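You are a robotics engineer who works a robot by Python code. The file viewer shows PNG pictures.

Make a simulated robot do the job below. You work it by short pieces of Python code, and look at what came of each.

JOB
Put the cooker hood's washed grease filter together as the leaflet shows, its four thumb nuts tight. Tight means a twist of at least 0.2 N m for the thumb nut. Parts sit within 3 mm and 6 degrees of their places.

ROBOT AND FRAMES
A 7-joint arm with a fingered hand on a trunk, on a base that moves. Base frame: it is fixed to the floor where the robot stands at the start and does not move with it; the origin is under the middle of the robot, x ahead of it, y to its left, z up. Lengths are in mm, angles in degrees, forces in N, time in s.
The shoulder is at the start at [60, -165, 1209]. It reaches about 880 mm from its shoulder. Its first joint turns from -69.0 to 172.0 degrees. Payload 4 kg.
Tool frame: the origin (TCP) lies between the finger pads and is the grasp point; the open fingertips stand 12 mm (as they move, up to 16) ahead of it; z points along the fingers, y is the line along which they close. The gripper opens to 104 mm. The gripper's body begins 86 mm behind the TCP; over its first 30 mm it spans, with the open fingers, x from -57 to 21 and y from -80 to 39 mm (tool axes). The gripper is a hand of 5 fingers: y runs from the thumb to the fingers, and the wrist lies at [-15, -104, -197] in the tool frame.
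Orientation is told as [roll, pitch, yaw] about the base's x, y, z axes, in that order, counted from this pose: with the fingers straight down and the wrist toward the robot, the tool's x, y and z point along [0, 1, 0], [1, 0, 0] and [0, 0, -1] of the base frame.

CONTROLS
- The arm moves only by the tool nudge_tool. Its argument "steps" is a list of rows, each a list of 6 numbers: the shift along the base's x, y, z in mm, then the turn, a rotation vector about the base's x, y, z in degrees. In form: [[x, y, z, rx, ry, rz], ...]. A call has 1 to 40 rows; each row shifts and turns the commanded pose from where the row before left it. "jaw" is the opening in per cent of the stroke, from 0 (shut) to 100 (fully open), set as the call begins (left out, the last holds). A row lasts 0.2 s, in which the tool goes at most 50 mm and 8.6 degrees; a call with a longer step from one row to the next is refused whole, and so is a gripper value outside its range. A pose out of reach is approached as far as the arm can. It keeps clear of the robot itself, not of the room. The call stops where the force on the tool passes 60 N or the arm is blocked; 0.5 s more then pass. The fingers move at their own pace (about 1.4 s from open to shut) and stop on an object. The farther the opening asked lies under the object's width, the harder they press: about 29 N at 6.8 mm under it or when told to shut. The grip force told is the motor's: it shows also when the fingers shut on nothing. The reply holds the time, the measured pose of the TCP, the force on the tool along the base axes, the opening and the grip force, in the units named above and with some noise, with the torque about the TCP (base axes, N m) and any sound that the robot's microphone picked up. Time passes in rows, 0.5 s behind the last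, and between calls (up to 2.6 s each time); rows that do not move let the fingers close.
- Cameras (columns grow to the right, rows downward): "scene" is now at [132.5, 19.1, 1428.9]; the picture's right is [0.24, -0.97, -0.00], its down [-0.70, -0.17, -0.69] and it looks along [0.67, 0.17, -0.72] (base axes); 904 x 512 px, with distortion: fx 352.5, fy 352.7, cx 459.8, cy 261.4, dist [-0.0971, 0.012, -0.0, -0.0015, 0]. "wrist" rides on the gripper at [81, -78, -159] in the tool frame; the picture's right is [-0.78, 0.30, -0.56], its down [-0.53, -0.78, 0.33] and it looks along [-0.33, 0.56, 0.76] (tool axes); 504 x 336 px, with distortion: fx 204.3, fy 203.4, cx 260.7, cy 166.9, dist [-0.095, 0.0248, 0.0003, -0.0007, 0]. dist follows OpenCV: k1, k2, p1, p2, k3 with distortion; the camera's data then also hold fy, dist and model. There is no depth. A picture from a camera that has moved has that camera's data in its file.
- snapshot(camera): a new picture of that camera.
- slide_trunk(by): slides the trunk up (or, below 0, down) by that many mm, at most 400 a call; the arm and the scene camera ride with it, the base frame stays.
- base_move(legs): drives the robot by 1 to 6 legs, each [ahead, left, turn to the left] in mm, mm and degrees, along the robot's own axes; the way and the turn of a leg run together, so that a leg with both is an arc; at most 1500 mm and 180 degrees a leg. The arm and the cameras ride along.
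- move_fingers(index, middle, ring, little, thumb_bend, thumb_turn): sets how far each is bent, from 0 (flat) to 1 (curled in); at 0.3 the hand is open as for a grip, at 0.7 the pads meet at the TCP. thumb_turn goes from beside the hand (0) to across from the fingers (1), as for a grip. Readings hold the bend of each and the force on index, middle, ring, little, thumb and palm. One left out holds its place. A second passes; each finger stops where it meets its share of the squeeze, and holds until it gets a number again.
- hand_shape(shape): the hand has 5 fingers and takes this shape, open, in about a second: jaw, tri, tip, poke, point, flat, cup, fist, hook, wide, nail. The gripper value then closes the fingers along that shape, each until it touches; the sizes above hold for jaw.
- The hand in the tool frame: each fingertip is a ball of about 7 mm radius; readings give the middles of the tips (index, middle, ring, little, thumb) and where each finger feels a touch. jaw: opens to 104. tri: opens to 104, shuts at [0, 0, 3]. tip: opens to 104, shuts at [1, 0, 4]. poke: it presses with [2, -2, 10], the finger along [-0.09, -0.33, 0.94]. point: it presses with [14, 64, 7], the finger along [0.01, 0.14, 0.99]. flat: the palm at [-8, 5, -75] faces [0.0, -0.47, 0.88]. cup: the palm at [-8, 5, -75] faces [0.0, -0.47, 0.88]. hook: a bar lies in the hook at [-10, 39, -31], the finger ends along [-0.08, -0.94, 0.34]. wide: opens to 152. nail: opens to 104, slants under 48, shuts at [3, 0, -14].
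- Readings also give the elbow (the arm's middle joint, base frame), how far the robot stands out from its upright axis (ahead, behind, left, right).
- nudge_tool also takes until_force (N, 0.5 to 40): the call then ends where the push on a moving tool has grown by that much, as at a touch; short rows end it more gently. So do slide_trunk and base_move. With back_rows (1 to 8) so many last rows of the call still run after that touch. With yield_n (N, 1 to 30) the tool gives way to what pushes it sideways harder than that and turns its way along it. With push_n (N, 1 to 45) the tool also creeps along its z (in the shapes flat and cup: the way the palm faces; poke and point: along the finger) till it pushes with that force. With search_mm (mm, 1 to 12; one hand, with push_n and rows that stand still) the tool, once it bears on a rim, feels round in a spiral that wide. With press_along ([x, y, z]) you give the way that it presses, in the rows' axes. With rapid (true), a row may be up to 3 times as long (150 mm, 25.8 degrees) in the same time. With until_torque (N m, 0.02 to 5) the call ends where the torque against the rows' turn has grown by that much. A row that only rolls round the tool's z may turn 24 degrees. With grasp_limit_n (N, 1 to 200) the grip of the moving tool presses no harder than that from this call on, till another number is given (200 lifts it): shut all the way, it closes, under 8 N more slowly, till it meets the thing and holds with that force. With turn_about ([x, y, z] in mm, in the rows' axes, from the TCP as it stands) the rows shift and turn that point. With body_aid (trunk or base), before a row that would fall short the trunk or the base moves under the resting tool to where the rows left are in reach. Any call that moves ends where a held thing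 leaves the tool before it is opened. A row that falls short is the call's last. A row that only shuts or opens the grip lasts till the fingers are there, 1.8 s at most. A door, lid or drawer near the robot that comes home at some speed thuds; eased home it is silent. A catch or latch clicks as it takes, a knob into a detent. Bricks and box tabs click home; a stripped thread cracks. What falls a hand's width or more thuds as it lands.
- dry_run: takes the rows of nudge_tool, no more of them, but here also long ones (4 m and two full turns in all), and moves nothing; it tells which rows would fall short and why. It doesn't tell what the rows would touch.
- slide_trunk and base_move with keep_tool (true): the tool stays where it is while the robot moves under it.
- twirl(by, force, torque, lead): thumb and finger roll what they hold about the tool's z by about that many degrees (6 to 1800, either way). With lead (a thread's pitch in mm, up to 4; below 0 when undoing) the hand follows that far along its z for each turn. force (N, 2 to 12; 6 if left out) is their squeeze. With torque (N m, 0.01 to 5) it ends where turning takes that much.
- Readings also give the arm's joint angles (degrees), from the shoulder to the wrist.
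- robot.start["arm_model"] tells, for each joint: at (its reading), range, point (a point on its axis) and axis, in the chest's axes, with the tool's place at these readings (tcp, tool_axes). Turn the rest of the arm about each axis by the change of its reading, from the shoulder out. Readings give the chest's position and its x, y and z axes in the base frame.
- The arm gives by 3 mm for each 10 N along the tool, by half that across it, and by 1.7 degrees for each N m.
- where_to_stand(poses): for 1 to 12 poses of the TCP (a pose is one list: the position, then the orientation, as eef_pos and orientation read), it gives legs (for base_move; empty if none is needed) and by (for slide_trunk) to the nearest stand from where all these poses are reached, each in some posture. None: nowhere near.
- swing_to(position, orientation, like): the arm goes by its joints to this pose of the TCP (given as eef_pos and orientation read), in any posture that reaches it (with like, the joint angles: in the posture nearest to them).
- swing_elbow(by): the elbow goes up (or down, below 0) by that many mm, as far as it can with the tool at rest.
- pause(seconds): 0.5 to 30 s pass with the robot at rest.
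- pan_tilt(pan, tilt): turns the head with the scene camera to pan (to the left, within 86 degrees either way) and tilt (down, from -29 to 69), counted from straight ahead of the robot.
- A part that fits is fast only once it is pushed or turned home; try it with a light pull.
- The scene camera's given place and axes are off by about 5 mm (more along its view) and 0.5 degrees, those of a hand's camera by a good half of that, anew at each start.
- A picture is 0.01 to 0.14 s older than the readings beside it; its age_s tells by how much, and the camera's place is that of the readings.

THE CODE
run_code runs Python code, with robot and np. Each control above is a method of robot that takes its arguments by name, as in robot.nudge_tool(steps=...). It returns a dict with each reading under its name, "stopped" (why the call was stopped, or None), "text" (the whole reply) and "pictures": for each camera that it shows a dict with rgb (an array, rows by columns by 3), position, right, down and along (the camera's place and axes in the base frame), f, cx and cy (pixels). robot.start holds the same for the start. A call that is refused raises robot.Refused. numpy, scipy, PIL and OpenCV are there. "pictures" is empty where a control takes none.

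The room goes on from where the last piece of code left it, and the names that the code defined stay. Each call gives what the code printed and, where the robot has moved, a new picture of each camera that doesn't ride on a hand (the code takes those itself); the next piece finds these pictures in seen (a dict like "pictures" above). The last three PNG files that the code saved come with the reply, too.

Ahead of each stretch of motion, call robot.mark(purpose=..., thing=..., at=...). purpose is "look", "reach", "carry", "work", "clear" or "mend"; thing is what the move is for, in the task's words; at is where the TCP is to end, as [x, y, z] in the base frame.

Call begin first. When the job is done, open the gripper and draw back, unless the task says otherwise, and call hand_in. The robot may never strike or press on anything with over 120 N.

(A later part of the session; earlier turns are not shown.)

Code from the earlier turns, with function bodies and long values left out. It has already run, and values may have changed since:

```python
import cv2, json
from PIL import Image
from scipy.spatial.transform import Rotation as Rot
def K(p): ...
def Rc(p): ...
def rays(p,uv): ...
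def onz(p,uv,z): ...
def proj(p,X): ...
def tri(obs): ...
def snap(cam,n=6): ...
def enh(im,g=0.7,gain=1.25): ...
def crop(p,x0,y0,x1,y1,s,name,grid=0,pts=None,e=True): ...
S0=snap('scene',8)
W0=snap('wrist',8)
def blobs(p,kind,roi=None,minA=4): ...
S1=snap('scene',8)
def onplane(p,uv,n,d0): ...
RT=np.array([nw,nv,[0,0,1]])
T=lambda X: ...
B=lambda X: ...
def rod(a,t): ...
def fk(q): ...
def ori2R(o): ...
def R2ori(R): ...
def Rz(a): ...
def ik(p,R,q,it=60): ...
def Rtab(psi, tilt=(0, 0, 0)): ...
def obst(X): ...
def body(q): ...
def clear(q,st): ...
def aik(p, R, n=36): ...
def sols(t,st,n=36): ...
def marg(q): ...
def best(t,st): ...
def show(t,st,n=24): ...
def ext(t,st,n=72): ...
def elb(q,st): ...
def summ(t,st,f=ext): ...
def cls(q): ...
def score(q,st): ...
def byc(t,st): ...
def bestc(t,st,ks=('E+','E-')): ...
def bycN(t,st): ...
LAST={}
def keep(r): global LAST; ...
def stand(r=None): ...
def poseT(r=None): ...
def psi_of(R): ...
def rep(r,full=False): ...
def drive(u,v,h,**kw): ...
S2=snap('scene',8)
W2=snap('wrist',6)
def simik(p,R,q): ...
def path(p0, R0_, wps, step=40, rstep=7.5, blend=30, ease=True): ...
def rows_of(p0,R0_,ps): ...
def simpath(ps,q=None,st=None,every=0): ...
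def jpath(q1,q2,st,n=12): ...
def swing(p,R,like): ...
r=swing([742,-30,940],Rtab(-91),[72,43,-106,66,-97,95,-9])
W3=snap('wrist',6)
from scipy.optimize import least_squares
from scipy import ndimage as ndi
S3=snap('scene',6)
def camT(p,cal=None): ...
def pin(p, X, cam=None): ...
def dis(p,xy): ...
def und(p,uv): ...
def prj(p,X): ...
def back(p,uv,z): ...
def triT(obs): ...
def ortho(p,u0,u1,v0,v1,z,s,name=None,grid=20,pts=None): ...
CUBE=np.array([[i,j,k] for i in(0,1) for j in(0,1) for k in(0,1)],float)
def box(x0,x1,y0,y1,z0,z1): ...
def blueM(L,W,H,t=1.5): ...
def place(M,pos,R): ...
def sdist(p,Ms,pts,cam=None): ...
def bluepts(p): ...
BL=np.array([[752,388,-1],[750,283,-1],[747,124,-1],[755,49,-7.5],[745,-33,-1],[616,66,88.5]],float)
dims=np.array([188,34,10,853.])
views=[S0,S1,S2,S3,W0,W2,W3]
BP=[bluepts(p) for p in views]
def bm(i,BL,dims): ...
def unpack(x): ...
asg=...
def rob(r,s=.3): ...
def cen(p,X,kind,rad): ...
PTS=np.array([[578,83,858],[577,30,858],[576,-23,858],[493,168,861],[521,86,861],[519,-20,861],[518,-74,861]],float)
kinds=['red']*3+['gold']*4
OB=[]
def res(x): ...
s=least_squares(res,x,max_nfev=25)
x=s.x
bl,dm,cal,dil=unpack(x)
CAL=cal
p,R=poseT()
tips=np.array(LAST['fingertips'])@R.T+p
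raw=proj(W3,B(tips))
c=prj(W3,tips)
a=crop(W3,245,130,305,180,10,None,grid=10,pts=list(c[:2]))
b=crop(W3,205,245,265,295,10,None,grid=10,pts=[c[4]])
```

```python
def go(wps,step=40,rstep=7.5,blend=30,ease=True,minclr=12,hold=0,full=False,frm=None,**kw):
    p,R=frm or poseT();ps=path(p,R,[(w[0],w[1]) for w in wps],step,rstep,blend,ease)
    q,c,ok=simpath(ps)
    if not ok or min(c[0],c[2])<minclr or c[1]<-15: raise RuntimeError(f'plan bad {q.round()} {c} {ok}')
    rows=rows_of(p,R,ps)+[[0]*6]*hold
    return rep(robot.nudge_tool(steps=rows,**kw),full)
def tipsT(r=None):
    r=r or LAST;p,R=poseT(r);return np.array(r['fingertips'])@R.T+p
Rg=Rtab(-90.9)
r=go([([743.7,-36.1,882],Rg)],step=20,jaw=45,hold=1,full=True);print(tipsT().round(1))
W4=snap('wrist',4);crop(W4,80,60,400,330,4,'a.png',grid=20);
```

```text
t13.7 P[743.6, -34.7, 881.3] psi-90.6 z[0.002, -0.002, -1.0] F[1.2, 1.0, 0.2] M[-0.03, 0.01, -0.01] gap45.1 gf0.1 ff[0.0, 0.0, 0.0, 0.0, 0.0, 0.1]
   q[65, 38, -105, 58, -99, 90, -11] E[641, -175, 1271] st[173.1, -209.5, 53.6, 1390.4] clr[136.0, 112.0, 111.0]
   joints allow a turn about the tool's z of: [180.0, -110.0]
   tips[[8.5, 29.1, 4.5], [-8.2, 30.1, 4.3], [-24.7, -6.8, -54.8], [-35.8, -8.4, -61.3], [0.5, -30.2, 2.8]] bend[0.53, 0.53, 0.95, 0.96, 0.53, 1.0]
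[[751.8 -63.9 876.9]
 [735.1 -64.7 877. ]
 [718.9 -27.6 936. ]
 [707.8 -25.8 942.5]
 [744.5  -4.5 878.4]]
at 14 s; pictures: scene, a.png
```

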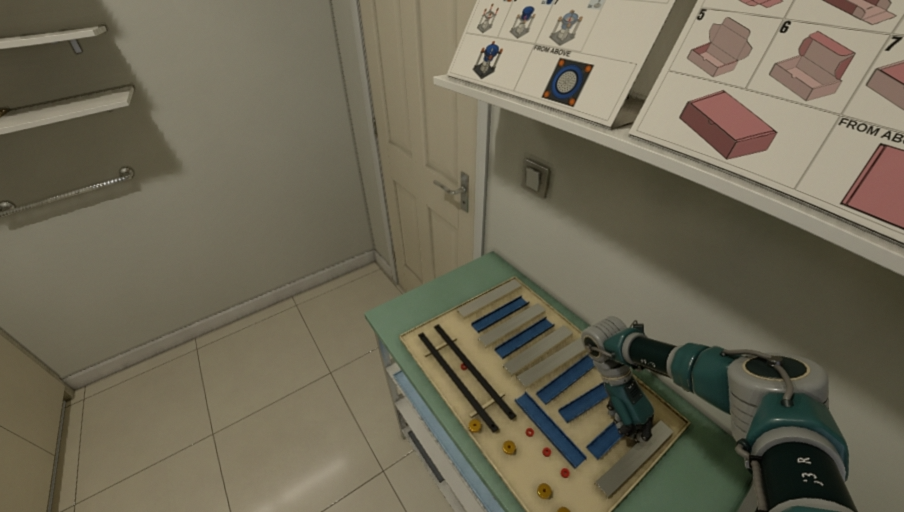

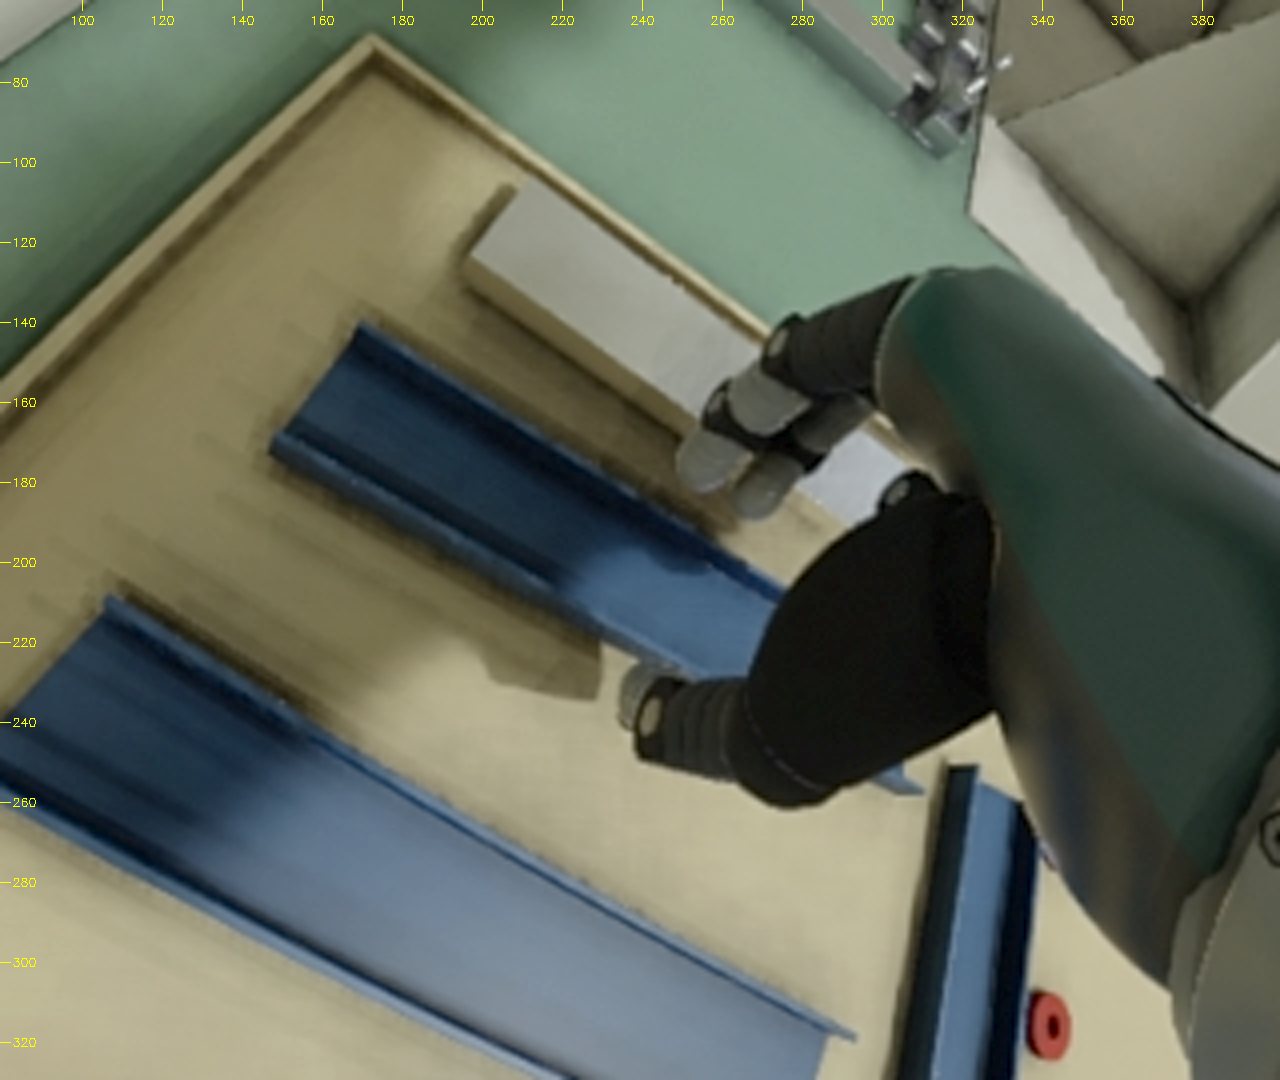

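```python
r=go([([743.7,-36.1,874],Rg),([743.7,-36.1,862],Rg)],step=2.5,blend=0,ease=False,until_force=2.5,full=True);print(tipsT().round(1))
W5=snap('wrist',4);crop(W5,80,60,400,330,4,'a.png',grid=20);
```

```text
t15.7 P[744.7, -36.6, 866.9] psi-91.1 z[-0.0, -0.005, -1.0] F[-0.1, 0.1, 0.3] M[-0.04, 0.0, 0.0] gap46.9 gf0.0 ff[0.1, 0.9, 0.0, 0.0, 0.1, 0.0]
   q[64, 37, -105, 54, -99, 89, -12] E[640, -170, 1260] st[173.0, -209.5, 53.6, 1390.3] clr[130.0, 111.0, 122.0]
   STOP stopped in row 8: the force on the tool changed by as much as was asked; the commanded pose now lies on the row's line, as far along as the tool got
   touch: [-, [-8.2, 45.3, 0.0], -, -, -] / joints allow a turn about the tool's z of: [180.0, -110.0] / stopped in row 8: the force on the tool changed by as much as was asked; the commanded pose now lies on the row's line, as far along as the tool got
   tips[[9.1, 29.5, 4.1], [-8.6, 30.8, 3.4], [-24.7, -6.8, -54.8], [-35.8, -8.4, -61.3], [0.3, -30.3, 3.7]] bend[0.52, 0.52, 0.95, 0.96, 0.51, 1.0]
[[753.3 -66.3 863. ]
 [735.6 -67.3 863.7]
 [720.2 -29.1 921.7]
 [709.1 -27.2 928.2]
 [745.6  -6.4 863. ]]
at 16 s; pictures: scene, a.png
```

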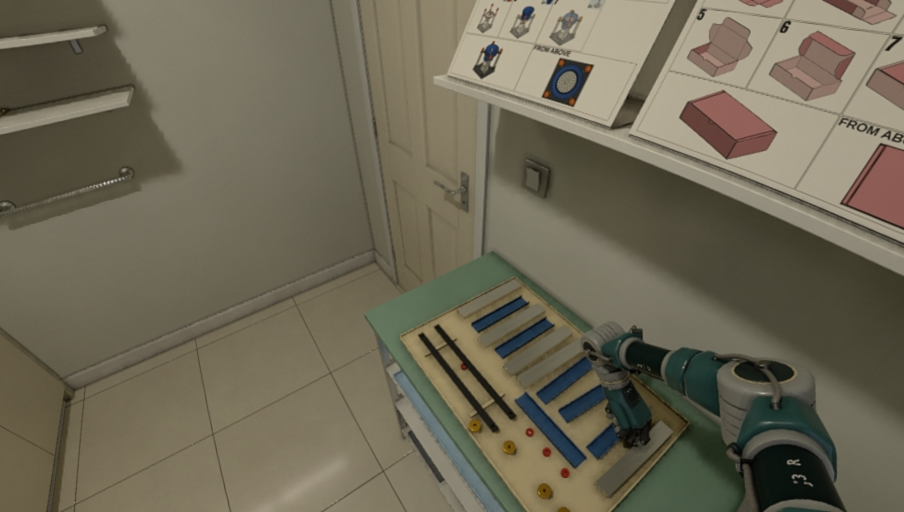

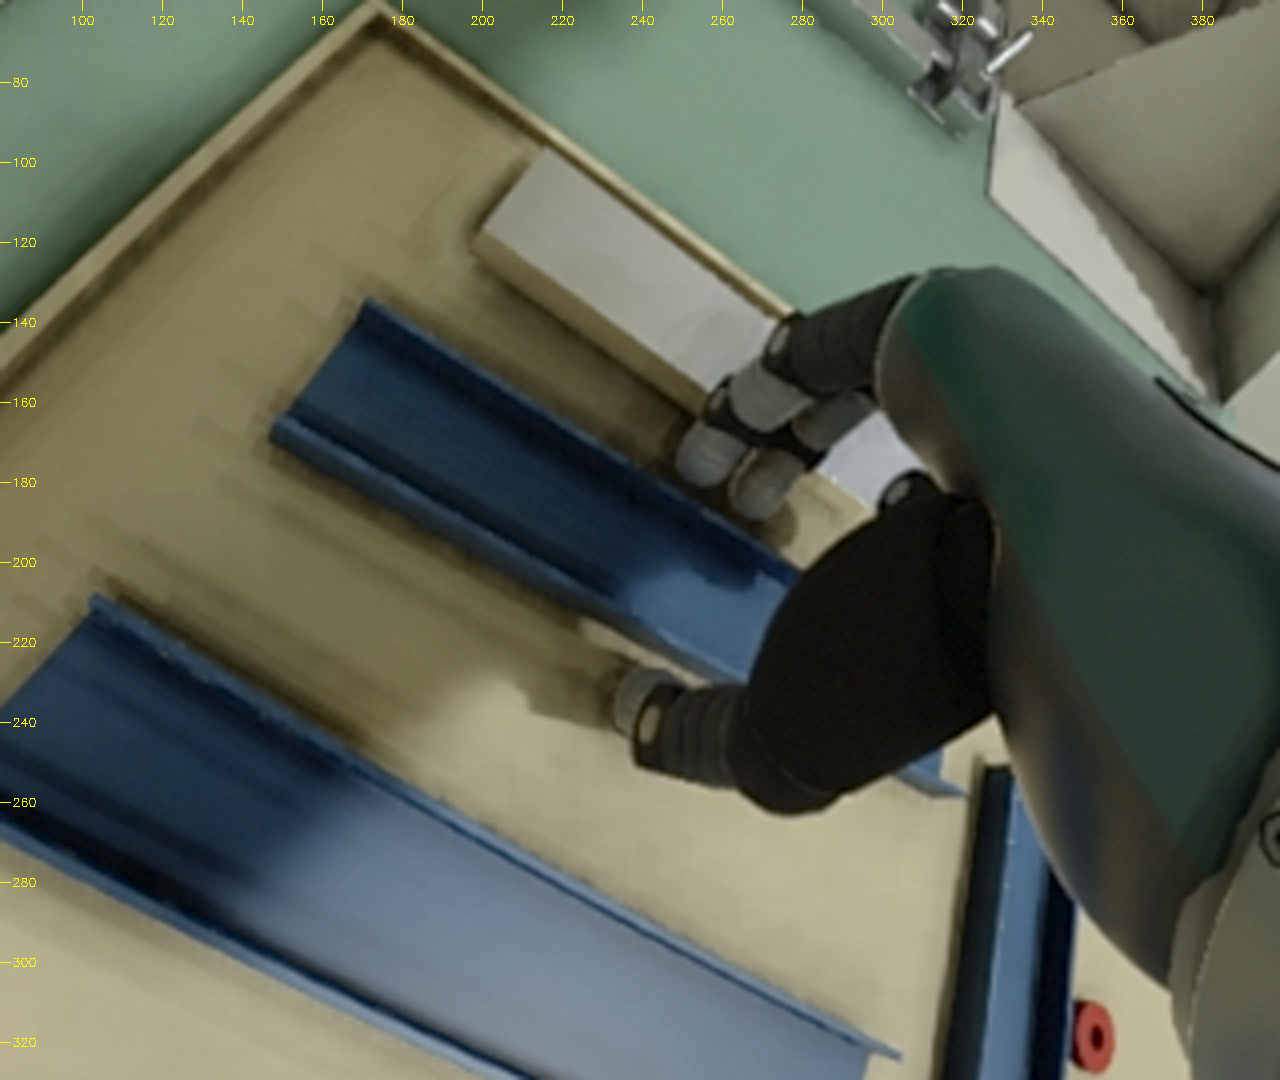

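```python
views=[S0,S1,S2,S3,W0,W3,W4,W5];BP=[bluepts(p) for p in views]
for p,ids,rad in((W4,(2,),14),(W5,(2,),14)):
    for i in ids: OB.append((p,i,und(p,[cen(p,[574.2,-26,860],kinds[i],rad)])[0]))
TIPOB=[(W3,np.array([8.8,58.4,3.2]),(264.2,152.8)),(W3,np.array([-9.1,58.5,3.6]),(276.3,161.8))]
def toolcam(p,cal,X):  # tool-frame points to ideal px, from the nominal mount
    c=cal['wrist'];o=MO+MR@c[:3];R=MR@Rot.from_rotvec(np.radians(c[3:])).as_matrix();return pin(p,X,(o,R))
p,R=poseT();MO=R.T@(T(W5['position'])-p);MR=R.T@RT@Rc(W5);print(MO.round(1),MR.round(3))
for thr in (2.5,1.2):
    bl,dm,cal,dil=unpack(x);asg=[]
    for p,pts in zip(views,BP):
        cam=camT(p,cal);D=np.array([sdist(p,bm(i,bl,dm),pts,cam) for i in range(6)]);k=np.abs(D).argmin(0);ok=np.abs(D).min(0)<thr
        asg.append([pts[ok&(k==i)] for i in range(6)])
    def res(x):
        bl,dm,cal,dil=unpack(x);o=[];Ms=[bm(i,bl,dm) for i in range(6)]
        for p,a in zip(views,asg):
            cam=camT(p,cal);o+=[rob(sdist(p,Ms[i],a[i],cam)-dil[int(p['f']>300)])*(1 if p['f']<300 else .7) for i in range(6) if len(a[i])]
        P=np.c_[x[36:50].reshape(7,2),[x[50]]*3+[x[51]]*4]
        o+=[(pin(p,P[i],camT(p,cal))[0]-uv)/.25 for p,i,uv in OB]
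        o+=[(toolcam(p,cal,X)[0]-und(p,[uv])[0])/.7 for p,X,uv in TIPOB]
        return np.r_[np.concatenate(o),cal['wrist']/[2,2,2.5,.2,.2,.2],cal['scene']/[3,3,5,.3,.3,.3],dil*3]
    s=least_squares(res,x,max_nfev=15);x=s.x
bl,dm,cal,dil=unpack(x);print(bl.round(1),dm.round(1),{k:v.round(2) for k,v in cal.items()},dil.round(2),x[36:].round(1))
print(np.sqrt(np.diag(np.linalg.inv(s.jac.T@s.jac)))[18:36].round(2));CAL=cal;BL=bl.copy();dims=dm.copy()
S4=snap('scene',4);crop(S4,580,380,680,470,10,'b.png')
print(triT([(W3,(194.3,125.3)),(W5,(215.5,95.5))]),triT([(W3,(180.5,143)),(W5,(199,118))]),triT([(W3,(181.5,149.5)),(W5,(199,125.5))]))
```

```text
[  81.   -78.3 -159.9] [[-0.776 -0.535 -0.334]
 [ 0.296 -0.776  0.556]
 [-0.557  0.332  0.761]]
[[748.8 377.2  -0.7]
 [747.2 273.2  -0.9]
 [744.4 117.5  -1.1]
 [751.8  46.1  -7.4]
 [741.9 -37.5  -0.8]
 [614.8  59.2  88.9]] [189.3  35.5  10.6 857.2] {'wrist': array([ 1.99,  2.26,  6.69, -0.1 ,  0.3 ,  0.18]), 'scene': array([ 3.84, -6.66, -2.11, -0.66,  0.  , -0.09])} [-0.55 -0.72] [573.6  77.3 574.7  24.5 570.9 -28.5 486.6 158.8 515.3  78.7 513.3 -26.8 512.3 -78.9 863.6 866.3]
[0.43 0.12 0.24 0.78 0.57 0.57 0.89 0.06 0.05 0.07 1.   1.21 0.74 0.09 0.09 0.04 0.05 0.04]
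(array([ 824. , -118.3,  867.2]), [[-0.1, -0.1], [0.1, 0.1]]) (array([825.5, -92.5, 854.5]), [[0.2, 0.2], [-0.3, -0.2]]) (array([820.9, -86.6, 852.1]), [[-0.2, -0.2], [0.3, 0.2]])
at 16 s; pictures: b.png
```

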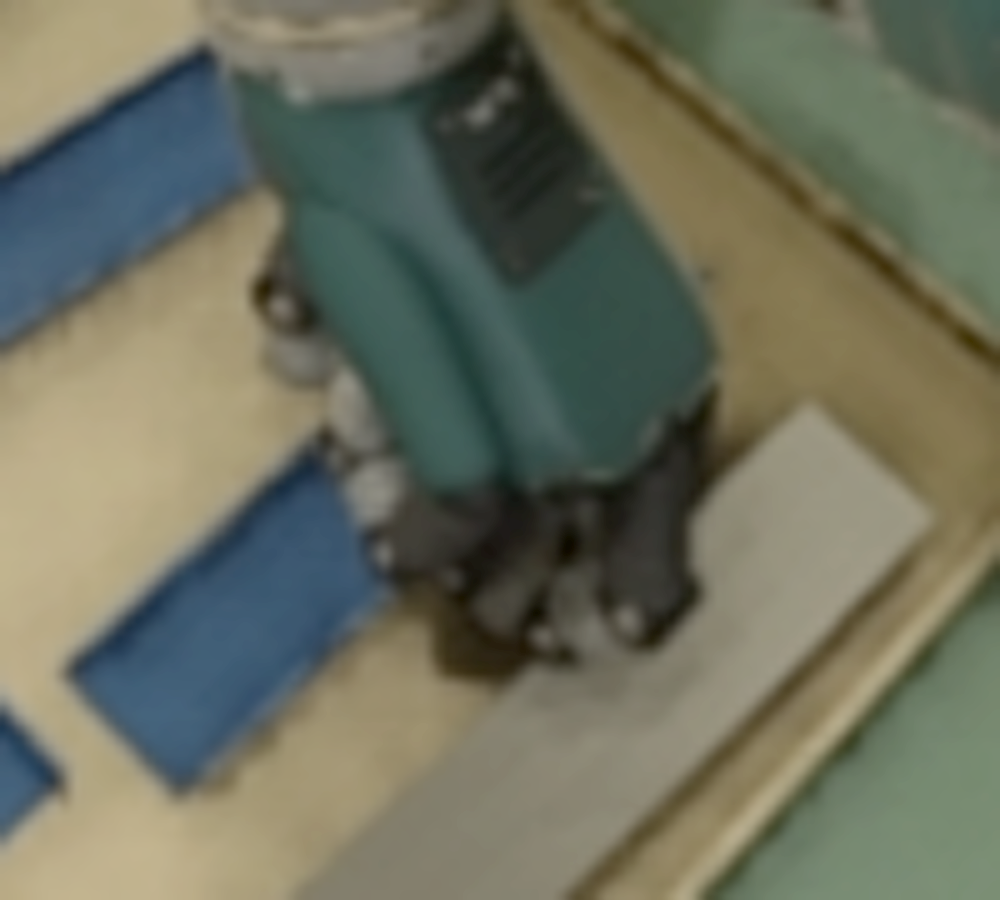

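```python
OB=OB[:-2]
for p,X in((W4,(342,316)),(W5,(352.5,319))):
    OB.append((p,1,und(p,[cen(p,back(p,[X],860)[0],'red',14)])[0]))
def refit(x):
  global asg,s
  for thr in (2.5,1.2):
    bl,dm,cal,dil=unpack(x);asg=[]
    for p,pts in zip(views,BP):
        cam=camT(p,cal);D=np.array([sdist(p,bm(i,bl,dm),pts,cam) for i in range(6)]);k=np.abs(D).argmin(0);ok=np.abs(D).min(0)<thr
        asg.append([pts[ok&(k==i)] for i in range(6)])
    s=least_squares(res,x,max_nfev=15);x=s.x
  return x
x=refit(x)
bl,dm,cal,dil=unpack(x);print(bl.round(1),dm.round(1),{k:v.round(2) for k,v in cal.items()},dil.round(2),x[36:].round(1))
print(np.sqrt(np.diag(np.linalg.inv(s.jac.T@s.jac)))[18:36].round(2));CAL=cal;BL=bl.copy();dims=dm.copy()
print((s.fun[-18-2*len(OB):-14]*.25).round(1)[-16:])
print(triT([(W3,(194.3,125.3)),(W5,(215.5,95.5))]),back(W5,[(215.5,95.5),(199,118),(255,158.5)],866.9).round(1))
def draw(p,Ms,x0,y0,x1,y1,sc,name=None,col=(255,255,0),im=None):
    c=crop(p,x0,y0,x1,y1,sc,None,grid=20) if im is None else im
    for b in Ms:
        for i in range(8):
            for j in (1,2,4):
                if not i&j:
                    uv=prj(p,b[i]+np.linspace(0,1,8)[:,None]*(b[i+j]-b[i]));uv=((uv-[x0,y0]+.5)*sc-.5)*16
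                    if np.abs(uv).max()<1e6: cv2.polylines(c,[uv.astype(np.int32)],False,col,1,cv2.LINE_AA,4)
    if name: Image.fromarray(c).save(name)
    return c
draw(W5,bm(4,BL,dims)+bm(3,BL,dims)+bm(5,BL,dims),80,100,380,336,5,'a.png');
```

```text
[[748.7 380.2  -0.6]
 [747.2 276.   -0.6]
 [745.3 119.7  -0.9]
 [753.   47.7  -7.3]
 [743.1 -36.6  -0.8]
 [614.5  60.9  89. ]] [191.5  35.8  11.  856.7] {'wrist': array([ 1.28,  1.59,  3.62, -0.09,  0.23,  0.09]), 'scene': array([ 3.38, -1.8 , -3.49, -0.31, -0.11, -0.24])} [-0.52 -0.8 ] [575.4  79.3 574.5  26.8 574.  -26.7 486.6 160.4 515.7  80.3 513.9 -25.6 513.1 -78.3 859.4 864. ]
[0.42 0.12 0.25 0.79 0.57 0.57 0.89 0.06 0.05 0.07 1.   1.21 0.74 0.09 0.09 0.04 0.05 0.05]
[ 0.1 -0.  -0.1  0.   0.3  1.1  0.3  0.4 -0.5 -1.1  0.1 -0.2 -0.1  0.  -0.1  0. ]
(array([ 826.3, -116.6,  869.4]), [[-0.1, -0.1], [0.1, 0.1]]) [[ 826.5 -119.1  866.9]
 [ 827.2  -82.8  866.9]
 [ 760.8  -79.9  866.9]]
at 16 s; pictures: a.png
```

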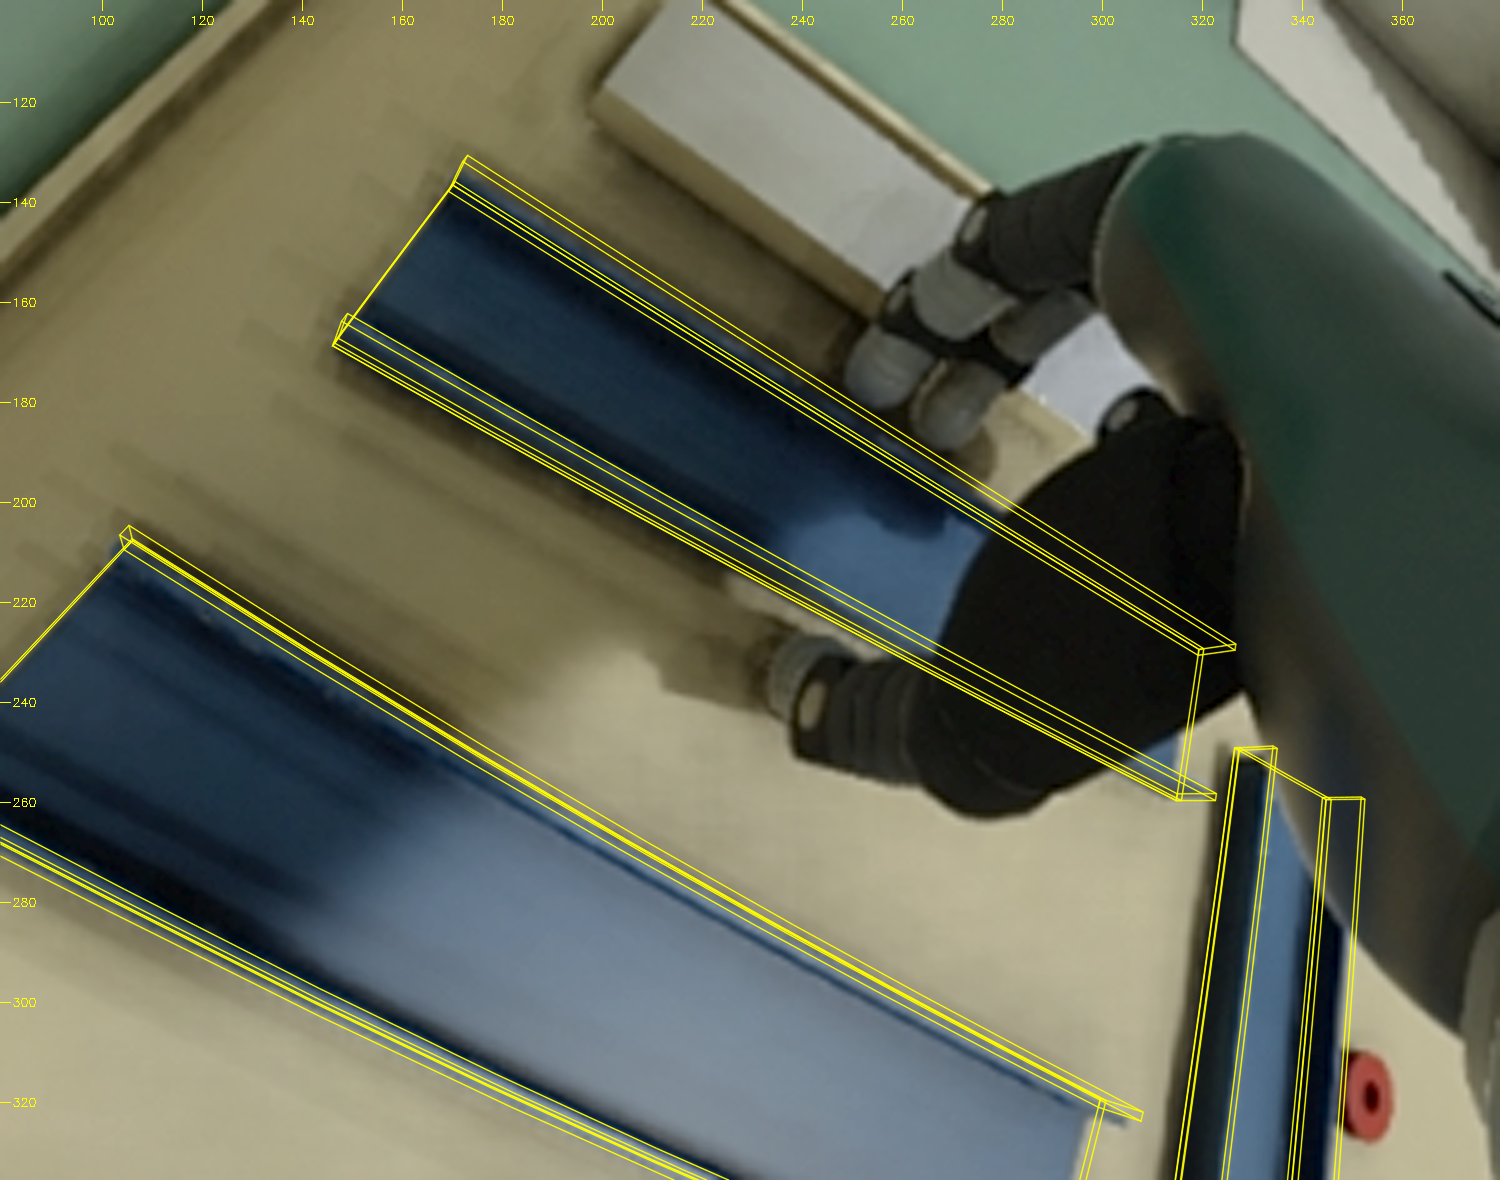

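```python
r=go([([743.3,-36.6,868.0],Rg)],jaw=20,grasp_limit_n=8,hold=3,full=True);print(tipsT().round(1))
robot.mark(purpose="carry",thing="first blue channel",at=B([802,-562,875]).tolist())
r=go([([743.3,-36.6,880],Rg),([748,-45,915],Rg)],step=15,blend=8,full=True)
W6=snap('wrist',4);crop(W6,80,0,400,330,4,'a.png',grid=20);
```

```text
t17.0 P[742.1, -36.8, 867.9] psi-91.1 z[-0.0, -0.003, -1.0] F[0.0, 0.1, -0.2] M[-0.03, -0.02, 0.05] gap31.7 gf7.9 ff[3.9, 2.7, 0.0, 0.0, 6.7, 0.1]
   q[64, 37, -105, 55, -99, 89, -11] E[639, -169, 1263] st[173.1, -209.5, 53.6, 1390.4] clr[130.0, 113.0, 121.0]
   mean force: [0.01, 0.07, 0.08] / touch: [[7.9, 17.3, 4.4], [-9.2, 16.8, 3.0], -, -, [0.8, -17.4, 3.0]] / joints allow a turn about the tool's z of: [180.0, -110.0]
   tips[[7.8, 22.1, 3.8], [-8.8, 21.7, 3.1], [-24.8, -6.6, -61.3], [-36.4, -8.4, -66.8], [0.8, -22.5, 2.4]] bend[0.58, 0.59, 0.99, 1.0, 0.58, 1.0]
[[749.5 -59.  864.2]
 [732.9 -58.3 864.9]
 [717.5 -29.5 929.2]
 [705.9 -27.4 934.7]
 [743.4 -14.3 865.4]]
t18.3 P[748.7, -45.6, 916.2] psi-90.7 z[-0.003, 0.004, -1.0] F[0.3, 0.3, -0.1] M[0.04, -0.0, 0.0] gap31.5 gf7.8 ff[3.8, 2.9, 0.0, 0.0, 6.8, 0.1]
   q[69, 44, -105, 65, -99, 93, -9] E[656, -197, 1294] st[173.4, -210.0, 53.6, 1390.4] clr[145.0, 107.0, 86.0]
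   touch: [[8.3, 16.9, 4.3], [-9.5, 16.7, 3.4], -, -, [-0.1, -16.3, 2.8]] / joints allow a turn about the tool's z of: [180.0, -180.0]
   tips[[7.8, 22.1, 3.8], [-8.8, 22.0, 3.5], [-24.7, -4.5, -65.6], [-37.1, -6.4, -70.5], [-0.3, -23.2, 2.0]] bend[0.58, 0.58, 1.0, 1.0, 0.58, 1.0]
at 18 s; pictures: scene, a.png
```

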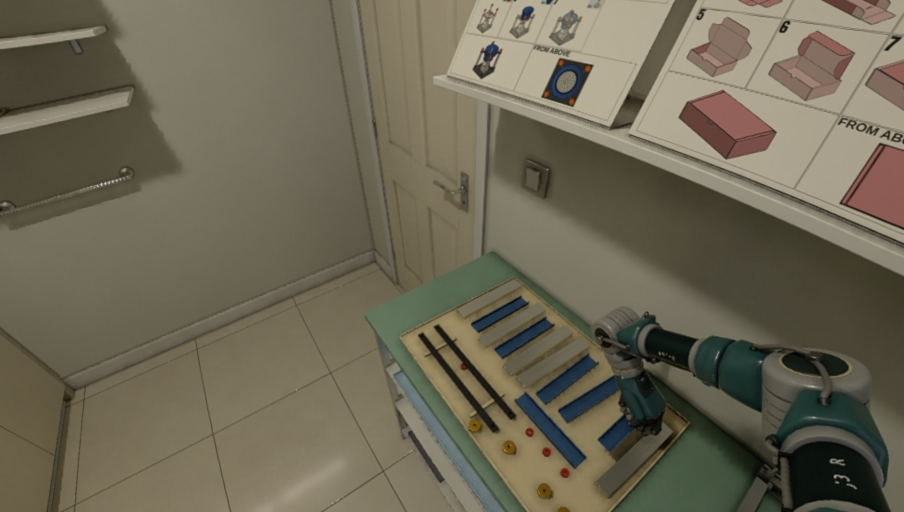

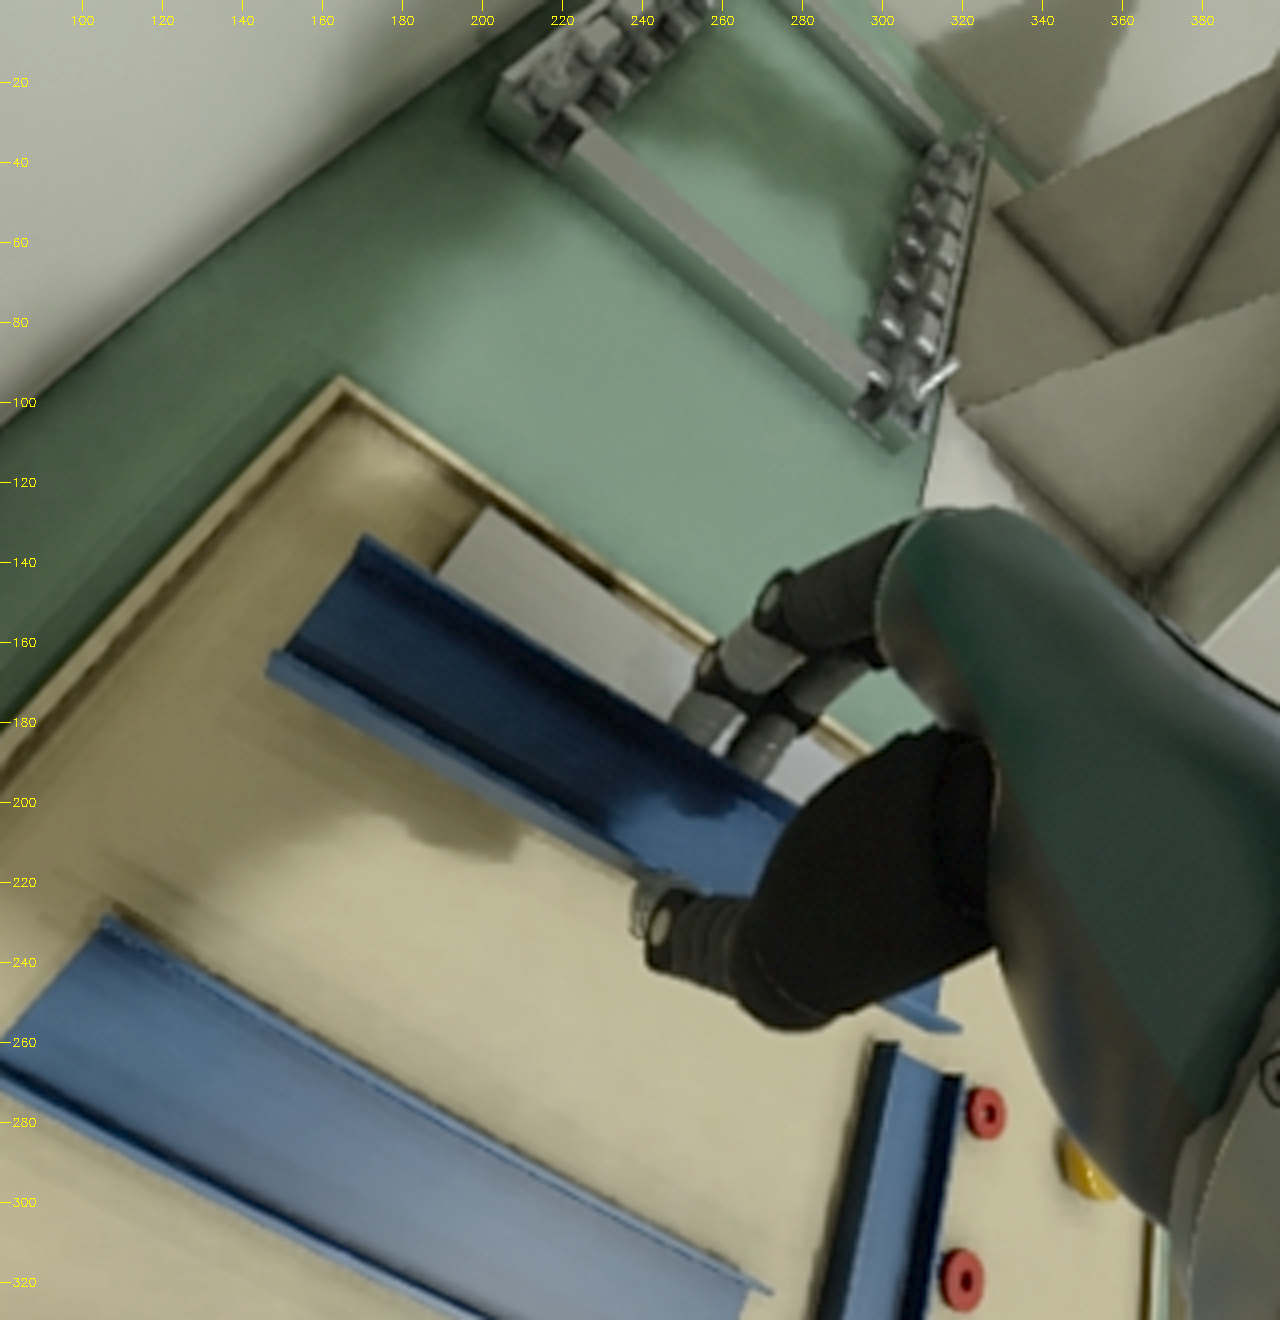

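```python
print(triT([(W3,(307,90.7)),(S1,(563,279.5)),(S0,(638.5,258.3)),(W5,(337,68))]))
print(triT([(W3,(213.3,20)),(S1,(538.5,229)),(S0,(620.3,203))]))
print('leaflet',triT([(W3,(464.5,45)),(S1,(584,220)),(S0,(677,198))]),triT([(W3,(415,61.5)),(W0,(415,61.5))])[0]*0,back(W3,[(310,102),(320,53),(299,124)],851).round())
Rf=Rtab(-90.5)
r=go([([790,-170,935],Rf),([800,-300,935],Rf)],step=35)
F1=snap('wrist',6);crop(F1,0,0,504,336,3,'a.png',grid=20);
```

```text
(array([ 694.9, -308.4,  902. ]), [[-0.3, -0.1], [0.2, -0.3], [-0.1, 0.1], [0.2, 0.3]])
(array([ 901.2, -306.8,  893.3]), [[0.5, -4.2], [-0.4, 1.4], [-0.7, 0.7]])
leaflet (array([ 619.1, -279.4, 1113.9]), [[-0.5, 0.6], [-0.0, -0.3], [0.1, -0.1]]) [ 0. -0.  0.] [[ 645. -372.  851.]
 [ 648. -627.  851.]
 [ 659. -280.  851.]]
t20.5 P[800.0, -298.6, 933.4] psi-90.6 z[0.004, 0.002, -1.0] F[0.2, -0.6, -0.4] M[-0.0, -0.02, 0.02] gap30.9 gf8.1 ff[3.7, 3.0, 0.0, 0.1, 6.7, 0.0]
   q[66, 78, -108, 84, -108, 82, -21] E[652, -389, 1349] st[174.1, -213.1, 53.6, 1391.5] clr[101.0, 56.0, 40.0]
   touch: [[8.7, 17.4, 4.4], [-9.6, 17.5, 4.9], -, -, [0.1, -16.5, 2.8]] / joints allow a turn about the tool's z of: [220.0, -80.0]
at 20 s; pictures: scene, a.png
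```

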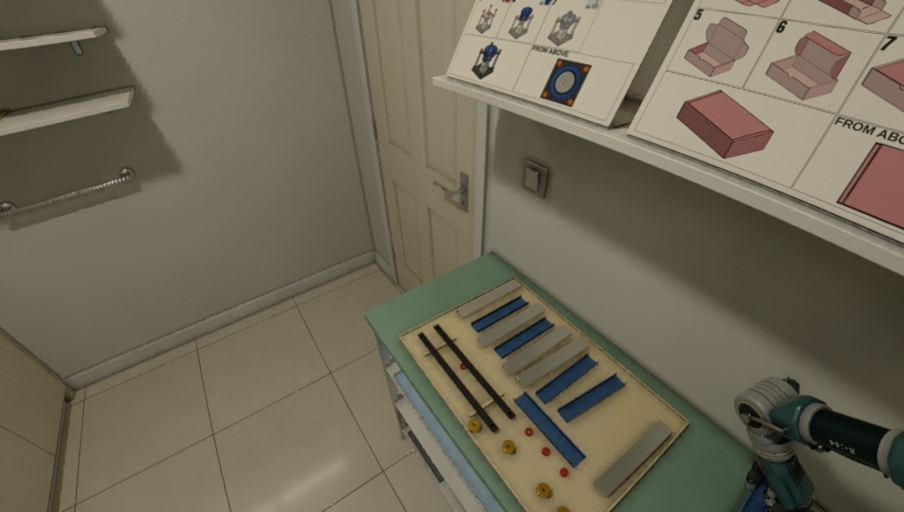

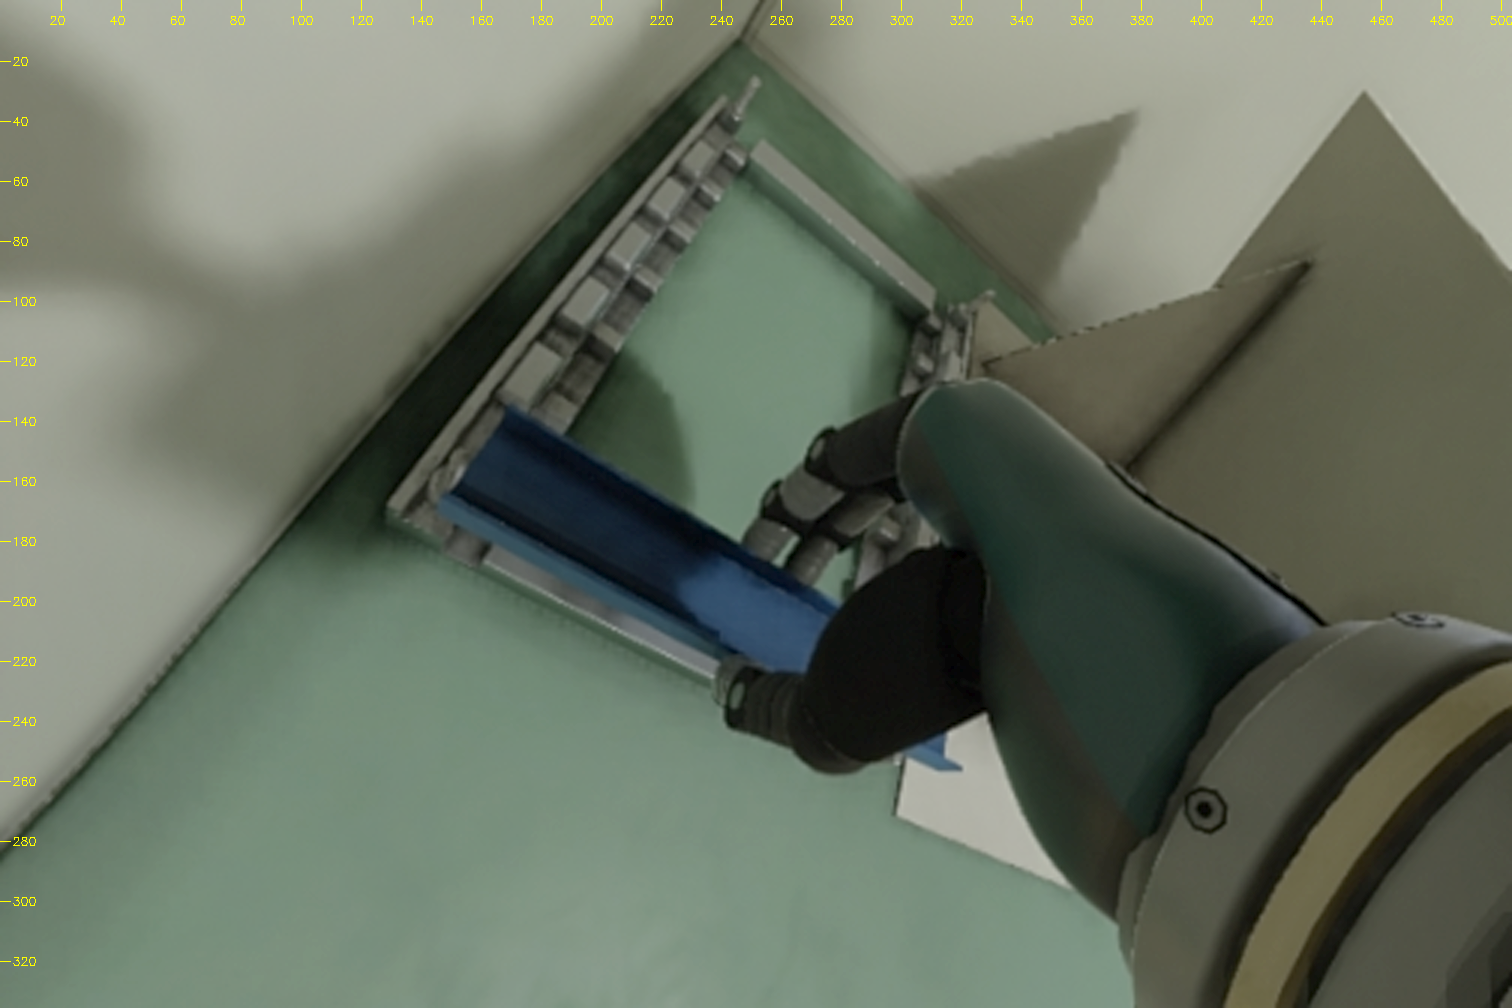

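```python
r=go([([799,-440,918],Rf)],step=35)
F2=snap('wrist',6)
r=go([([799,-545,912],Rf)],step=35)
F3=snap('wrist',6)
crop(F2,40,40,360,336,4,'a.png',grid=20);crop(F3,20,80,360,336,4,'b.png',grid=20);
```

```text
t22.7 P[799.0, -439.9, 917.5] psi-90.6 z[0.003, -0.0, -1.0] F[-0.2, -0.7, -1.3] M[0.01, -0.0, 0.01] gap30.9 gf8.6 ff[3.6, 3.0, 0.0, 0.0, 6.7, 0.0]
   q[57, 89, -111, 81, -109, 67, -29] E[620, -444, 1369] st[173.5, -214.2, 53.6, 1392.1] clr[90.0, 56.0, 47.0]
   touch: [[8.6, 16.5, 3.9], [-9.3, 17.6, 3.4], -, -, [-0.1, -16.1, 3.4]] / joints allow a turn about the tool's z of: [250.0, -70.0]
t24.2 P[799.9, -546.1, 913.0] psi-90.5 z[0.002, 0.002, -1.0] F[-0.5, -0.1, 0.1] M[-0.02, -0.02, 0.0] gap29.9 gf7.9 ff[4.1, 2.7, 0.1, 0.0, 6.8, 0.1]
   q[50, 93, -115, 74, -103, 53, -38] E[608, -470, 1383] st[173.3, -215.5, 53.6, 1391.3] clr[87.0, 57.0, 53.0]
   touch: [[7.5, 16.8, 5.0], [-9.2, 17.1, 4.9], -, -, [0.3, -16.4, 3.5]] / joints allow a turn about the tool's z of: [60.0, -60.0]
at 24 s; pictures: scene, a.png, b.png
```

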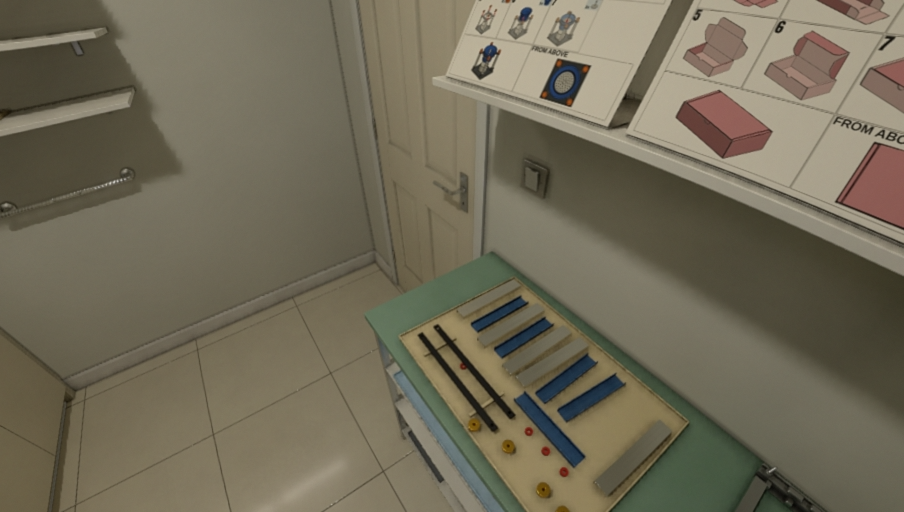

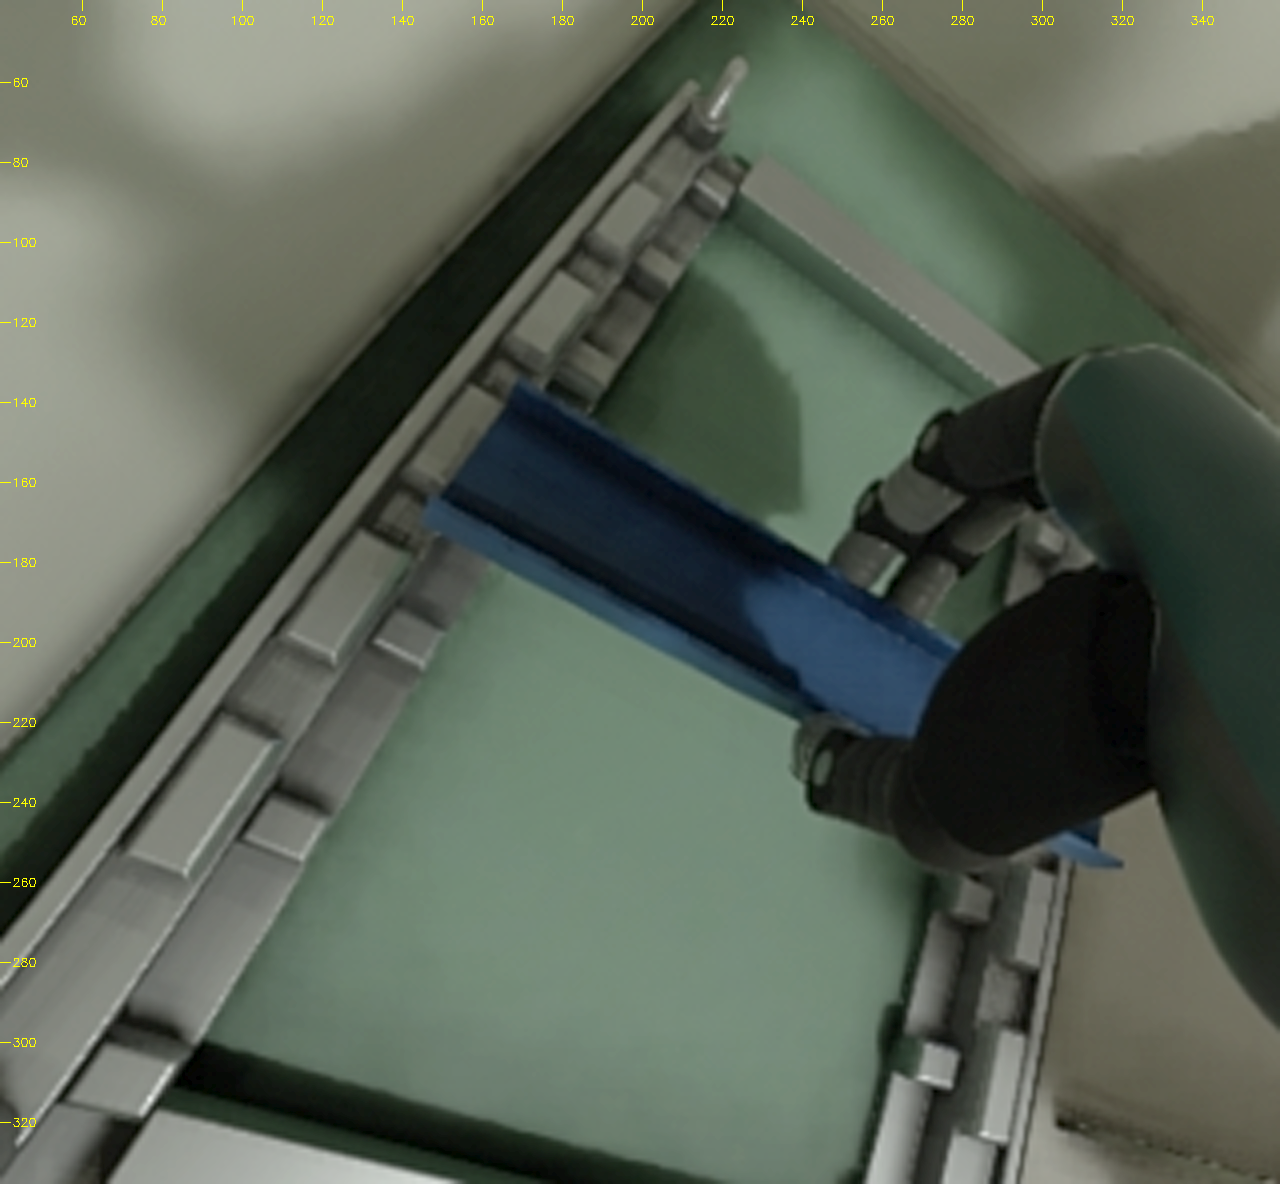

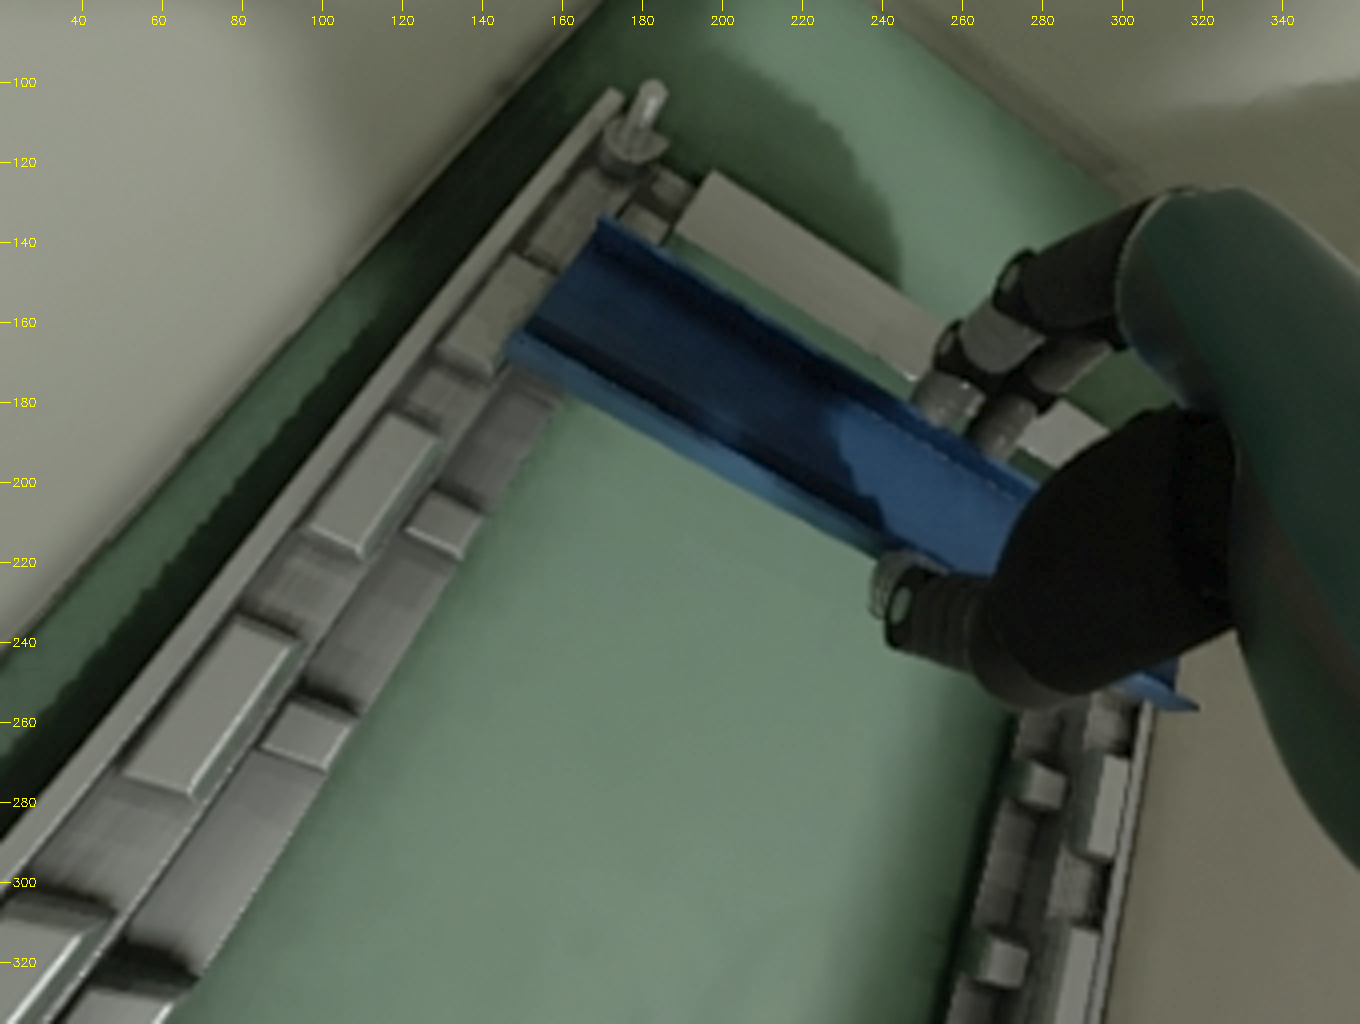

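```python
a=[ortho(F,865,930,-630,-285,876,5) for F in (F1,F2,F3)]+[ortho(F,670,730,-630,-285,876,5) for F in (F2,F3)]
Image.fromarray(np.vstack(a)).save('a.png')
crop(F2,40,160,180,336,8,'b.png',grid=10);crop(F3,20,150,180,336,8,'c.png',grid=10);
```

```text
at 24 s; pictures: a.png, b.png, c.png
```

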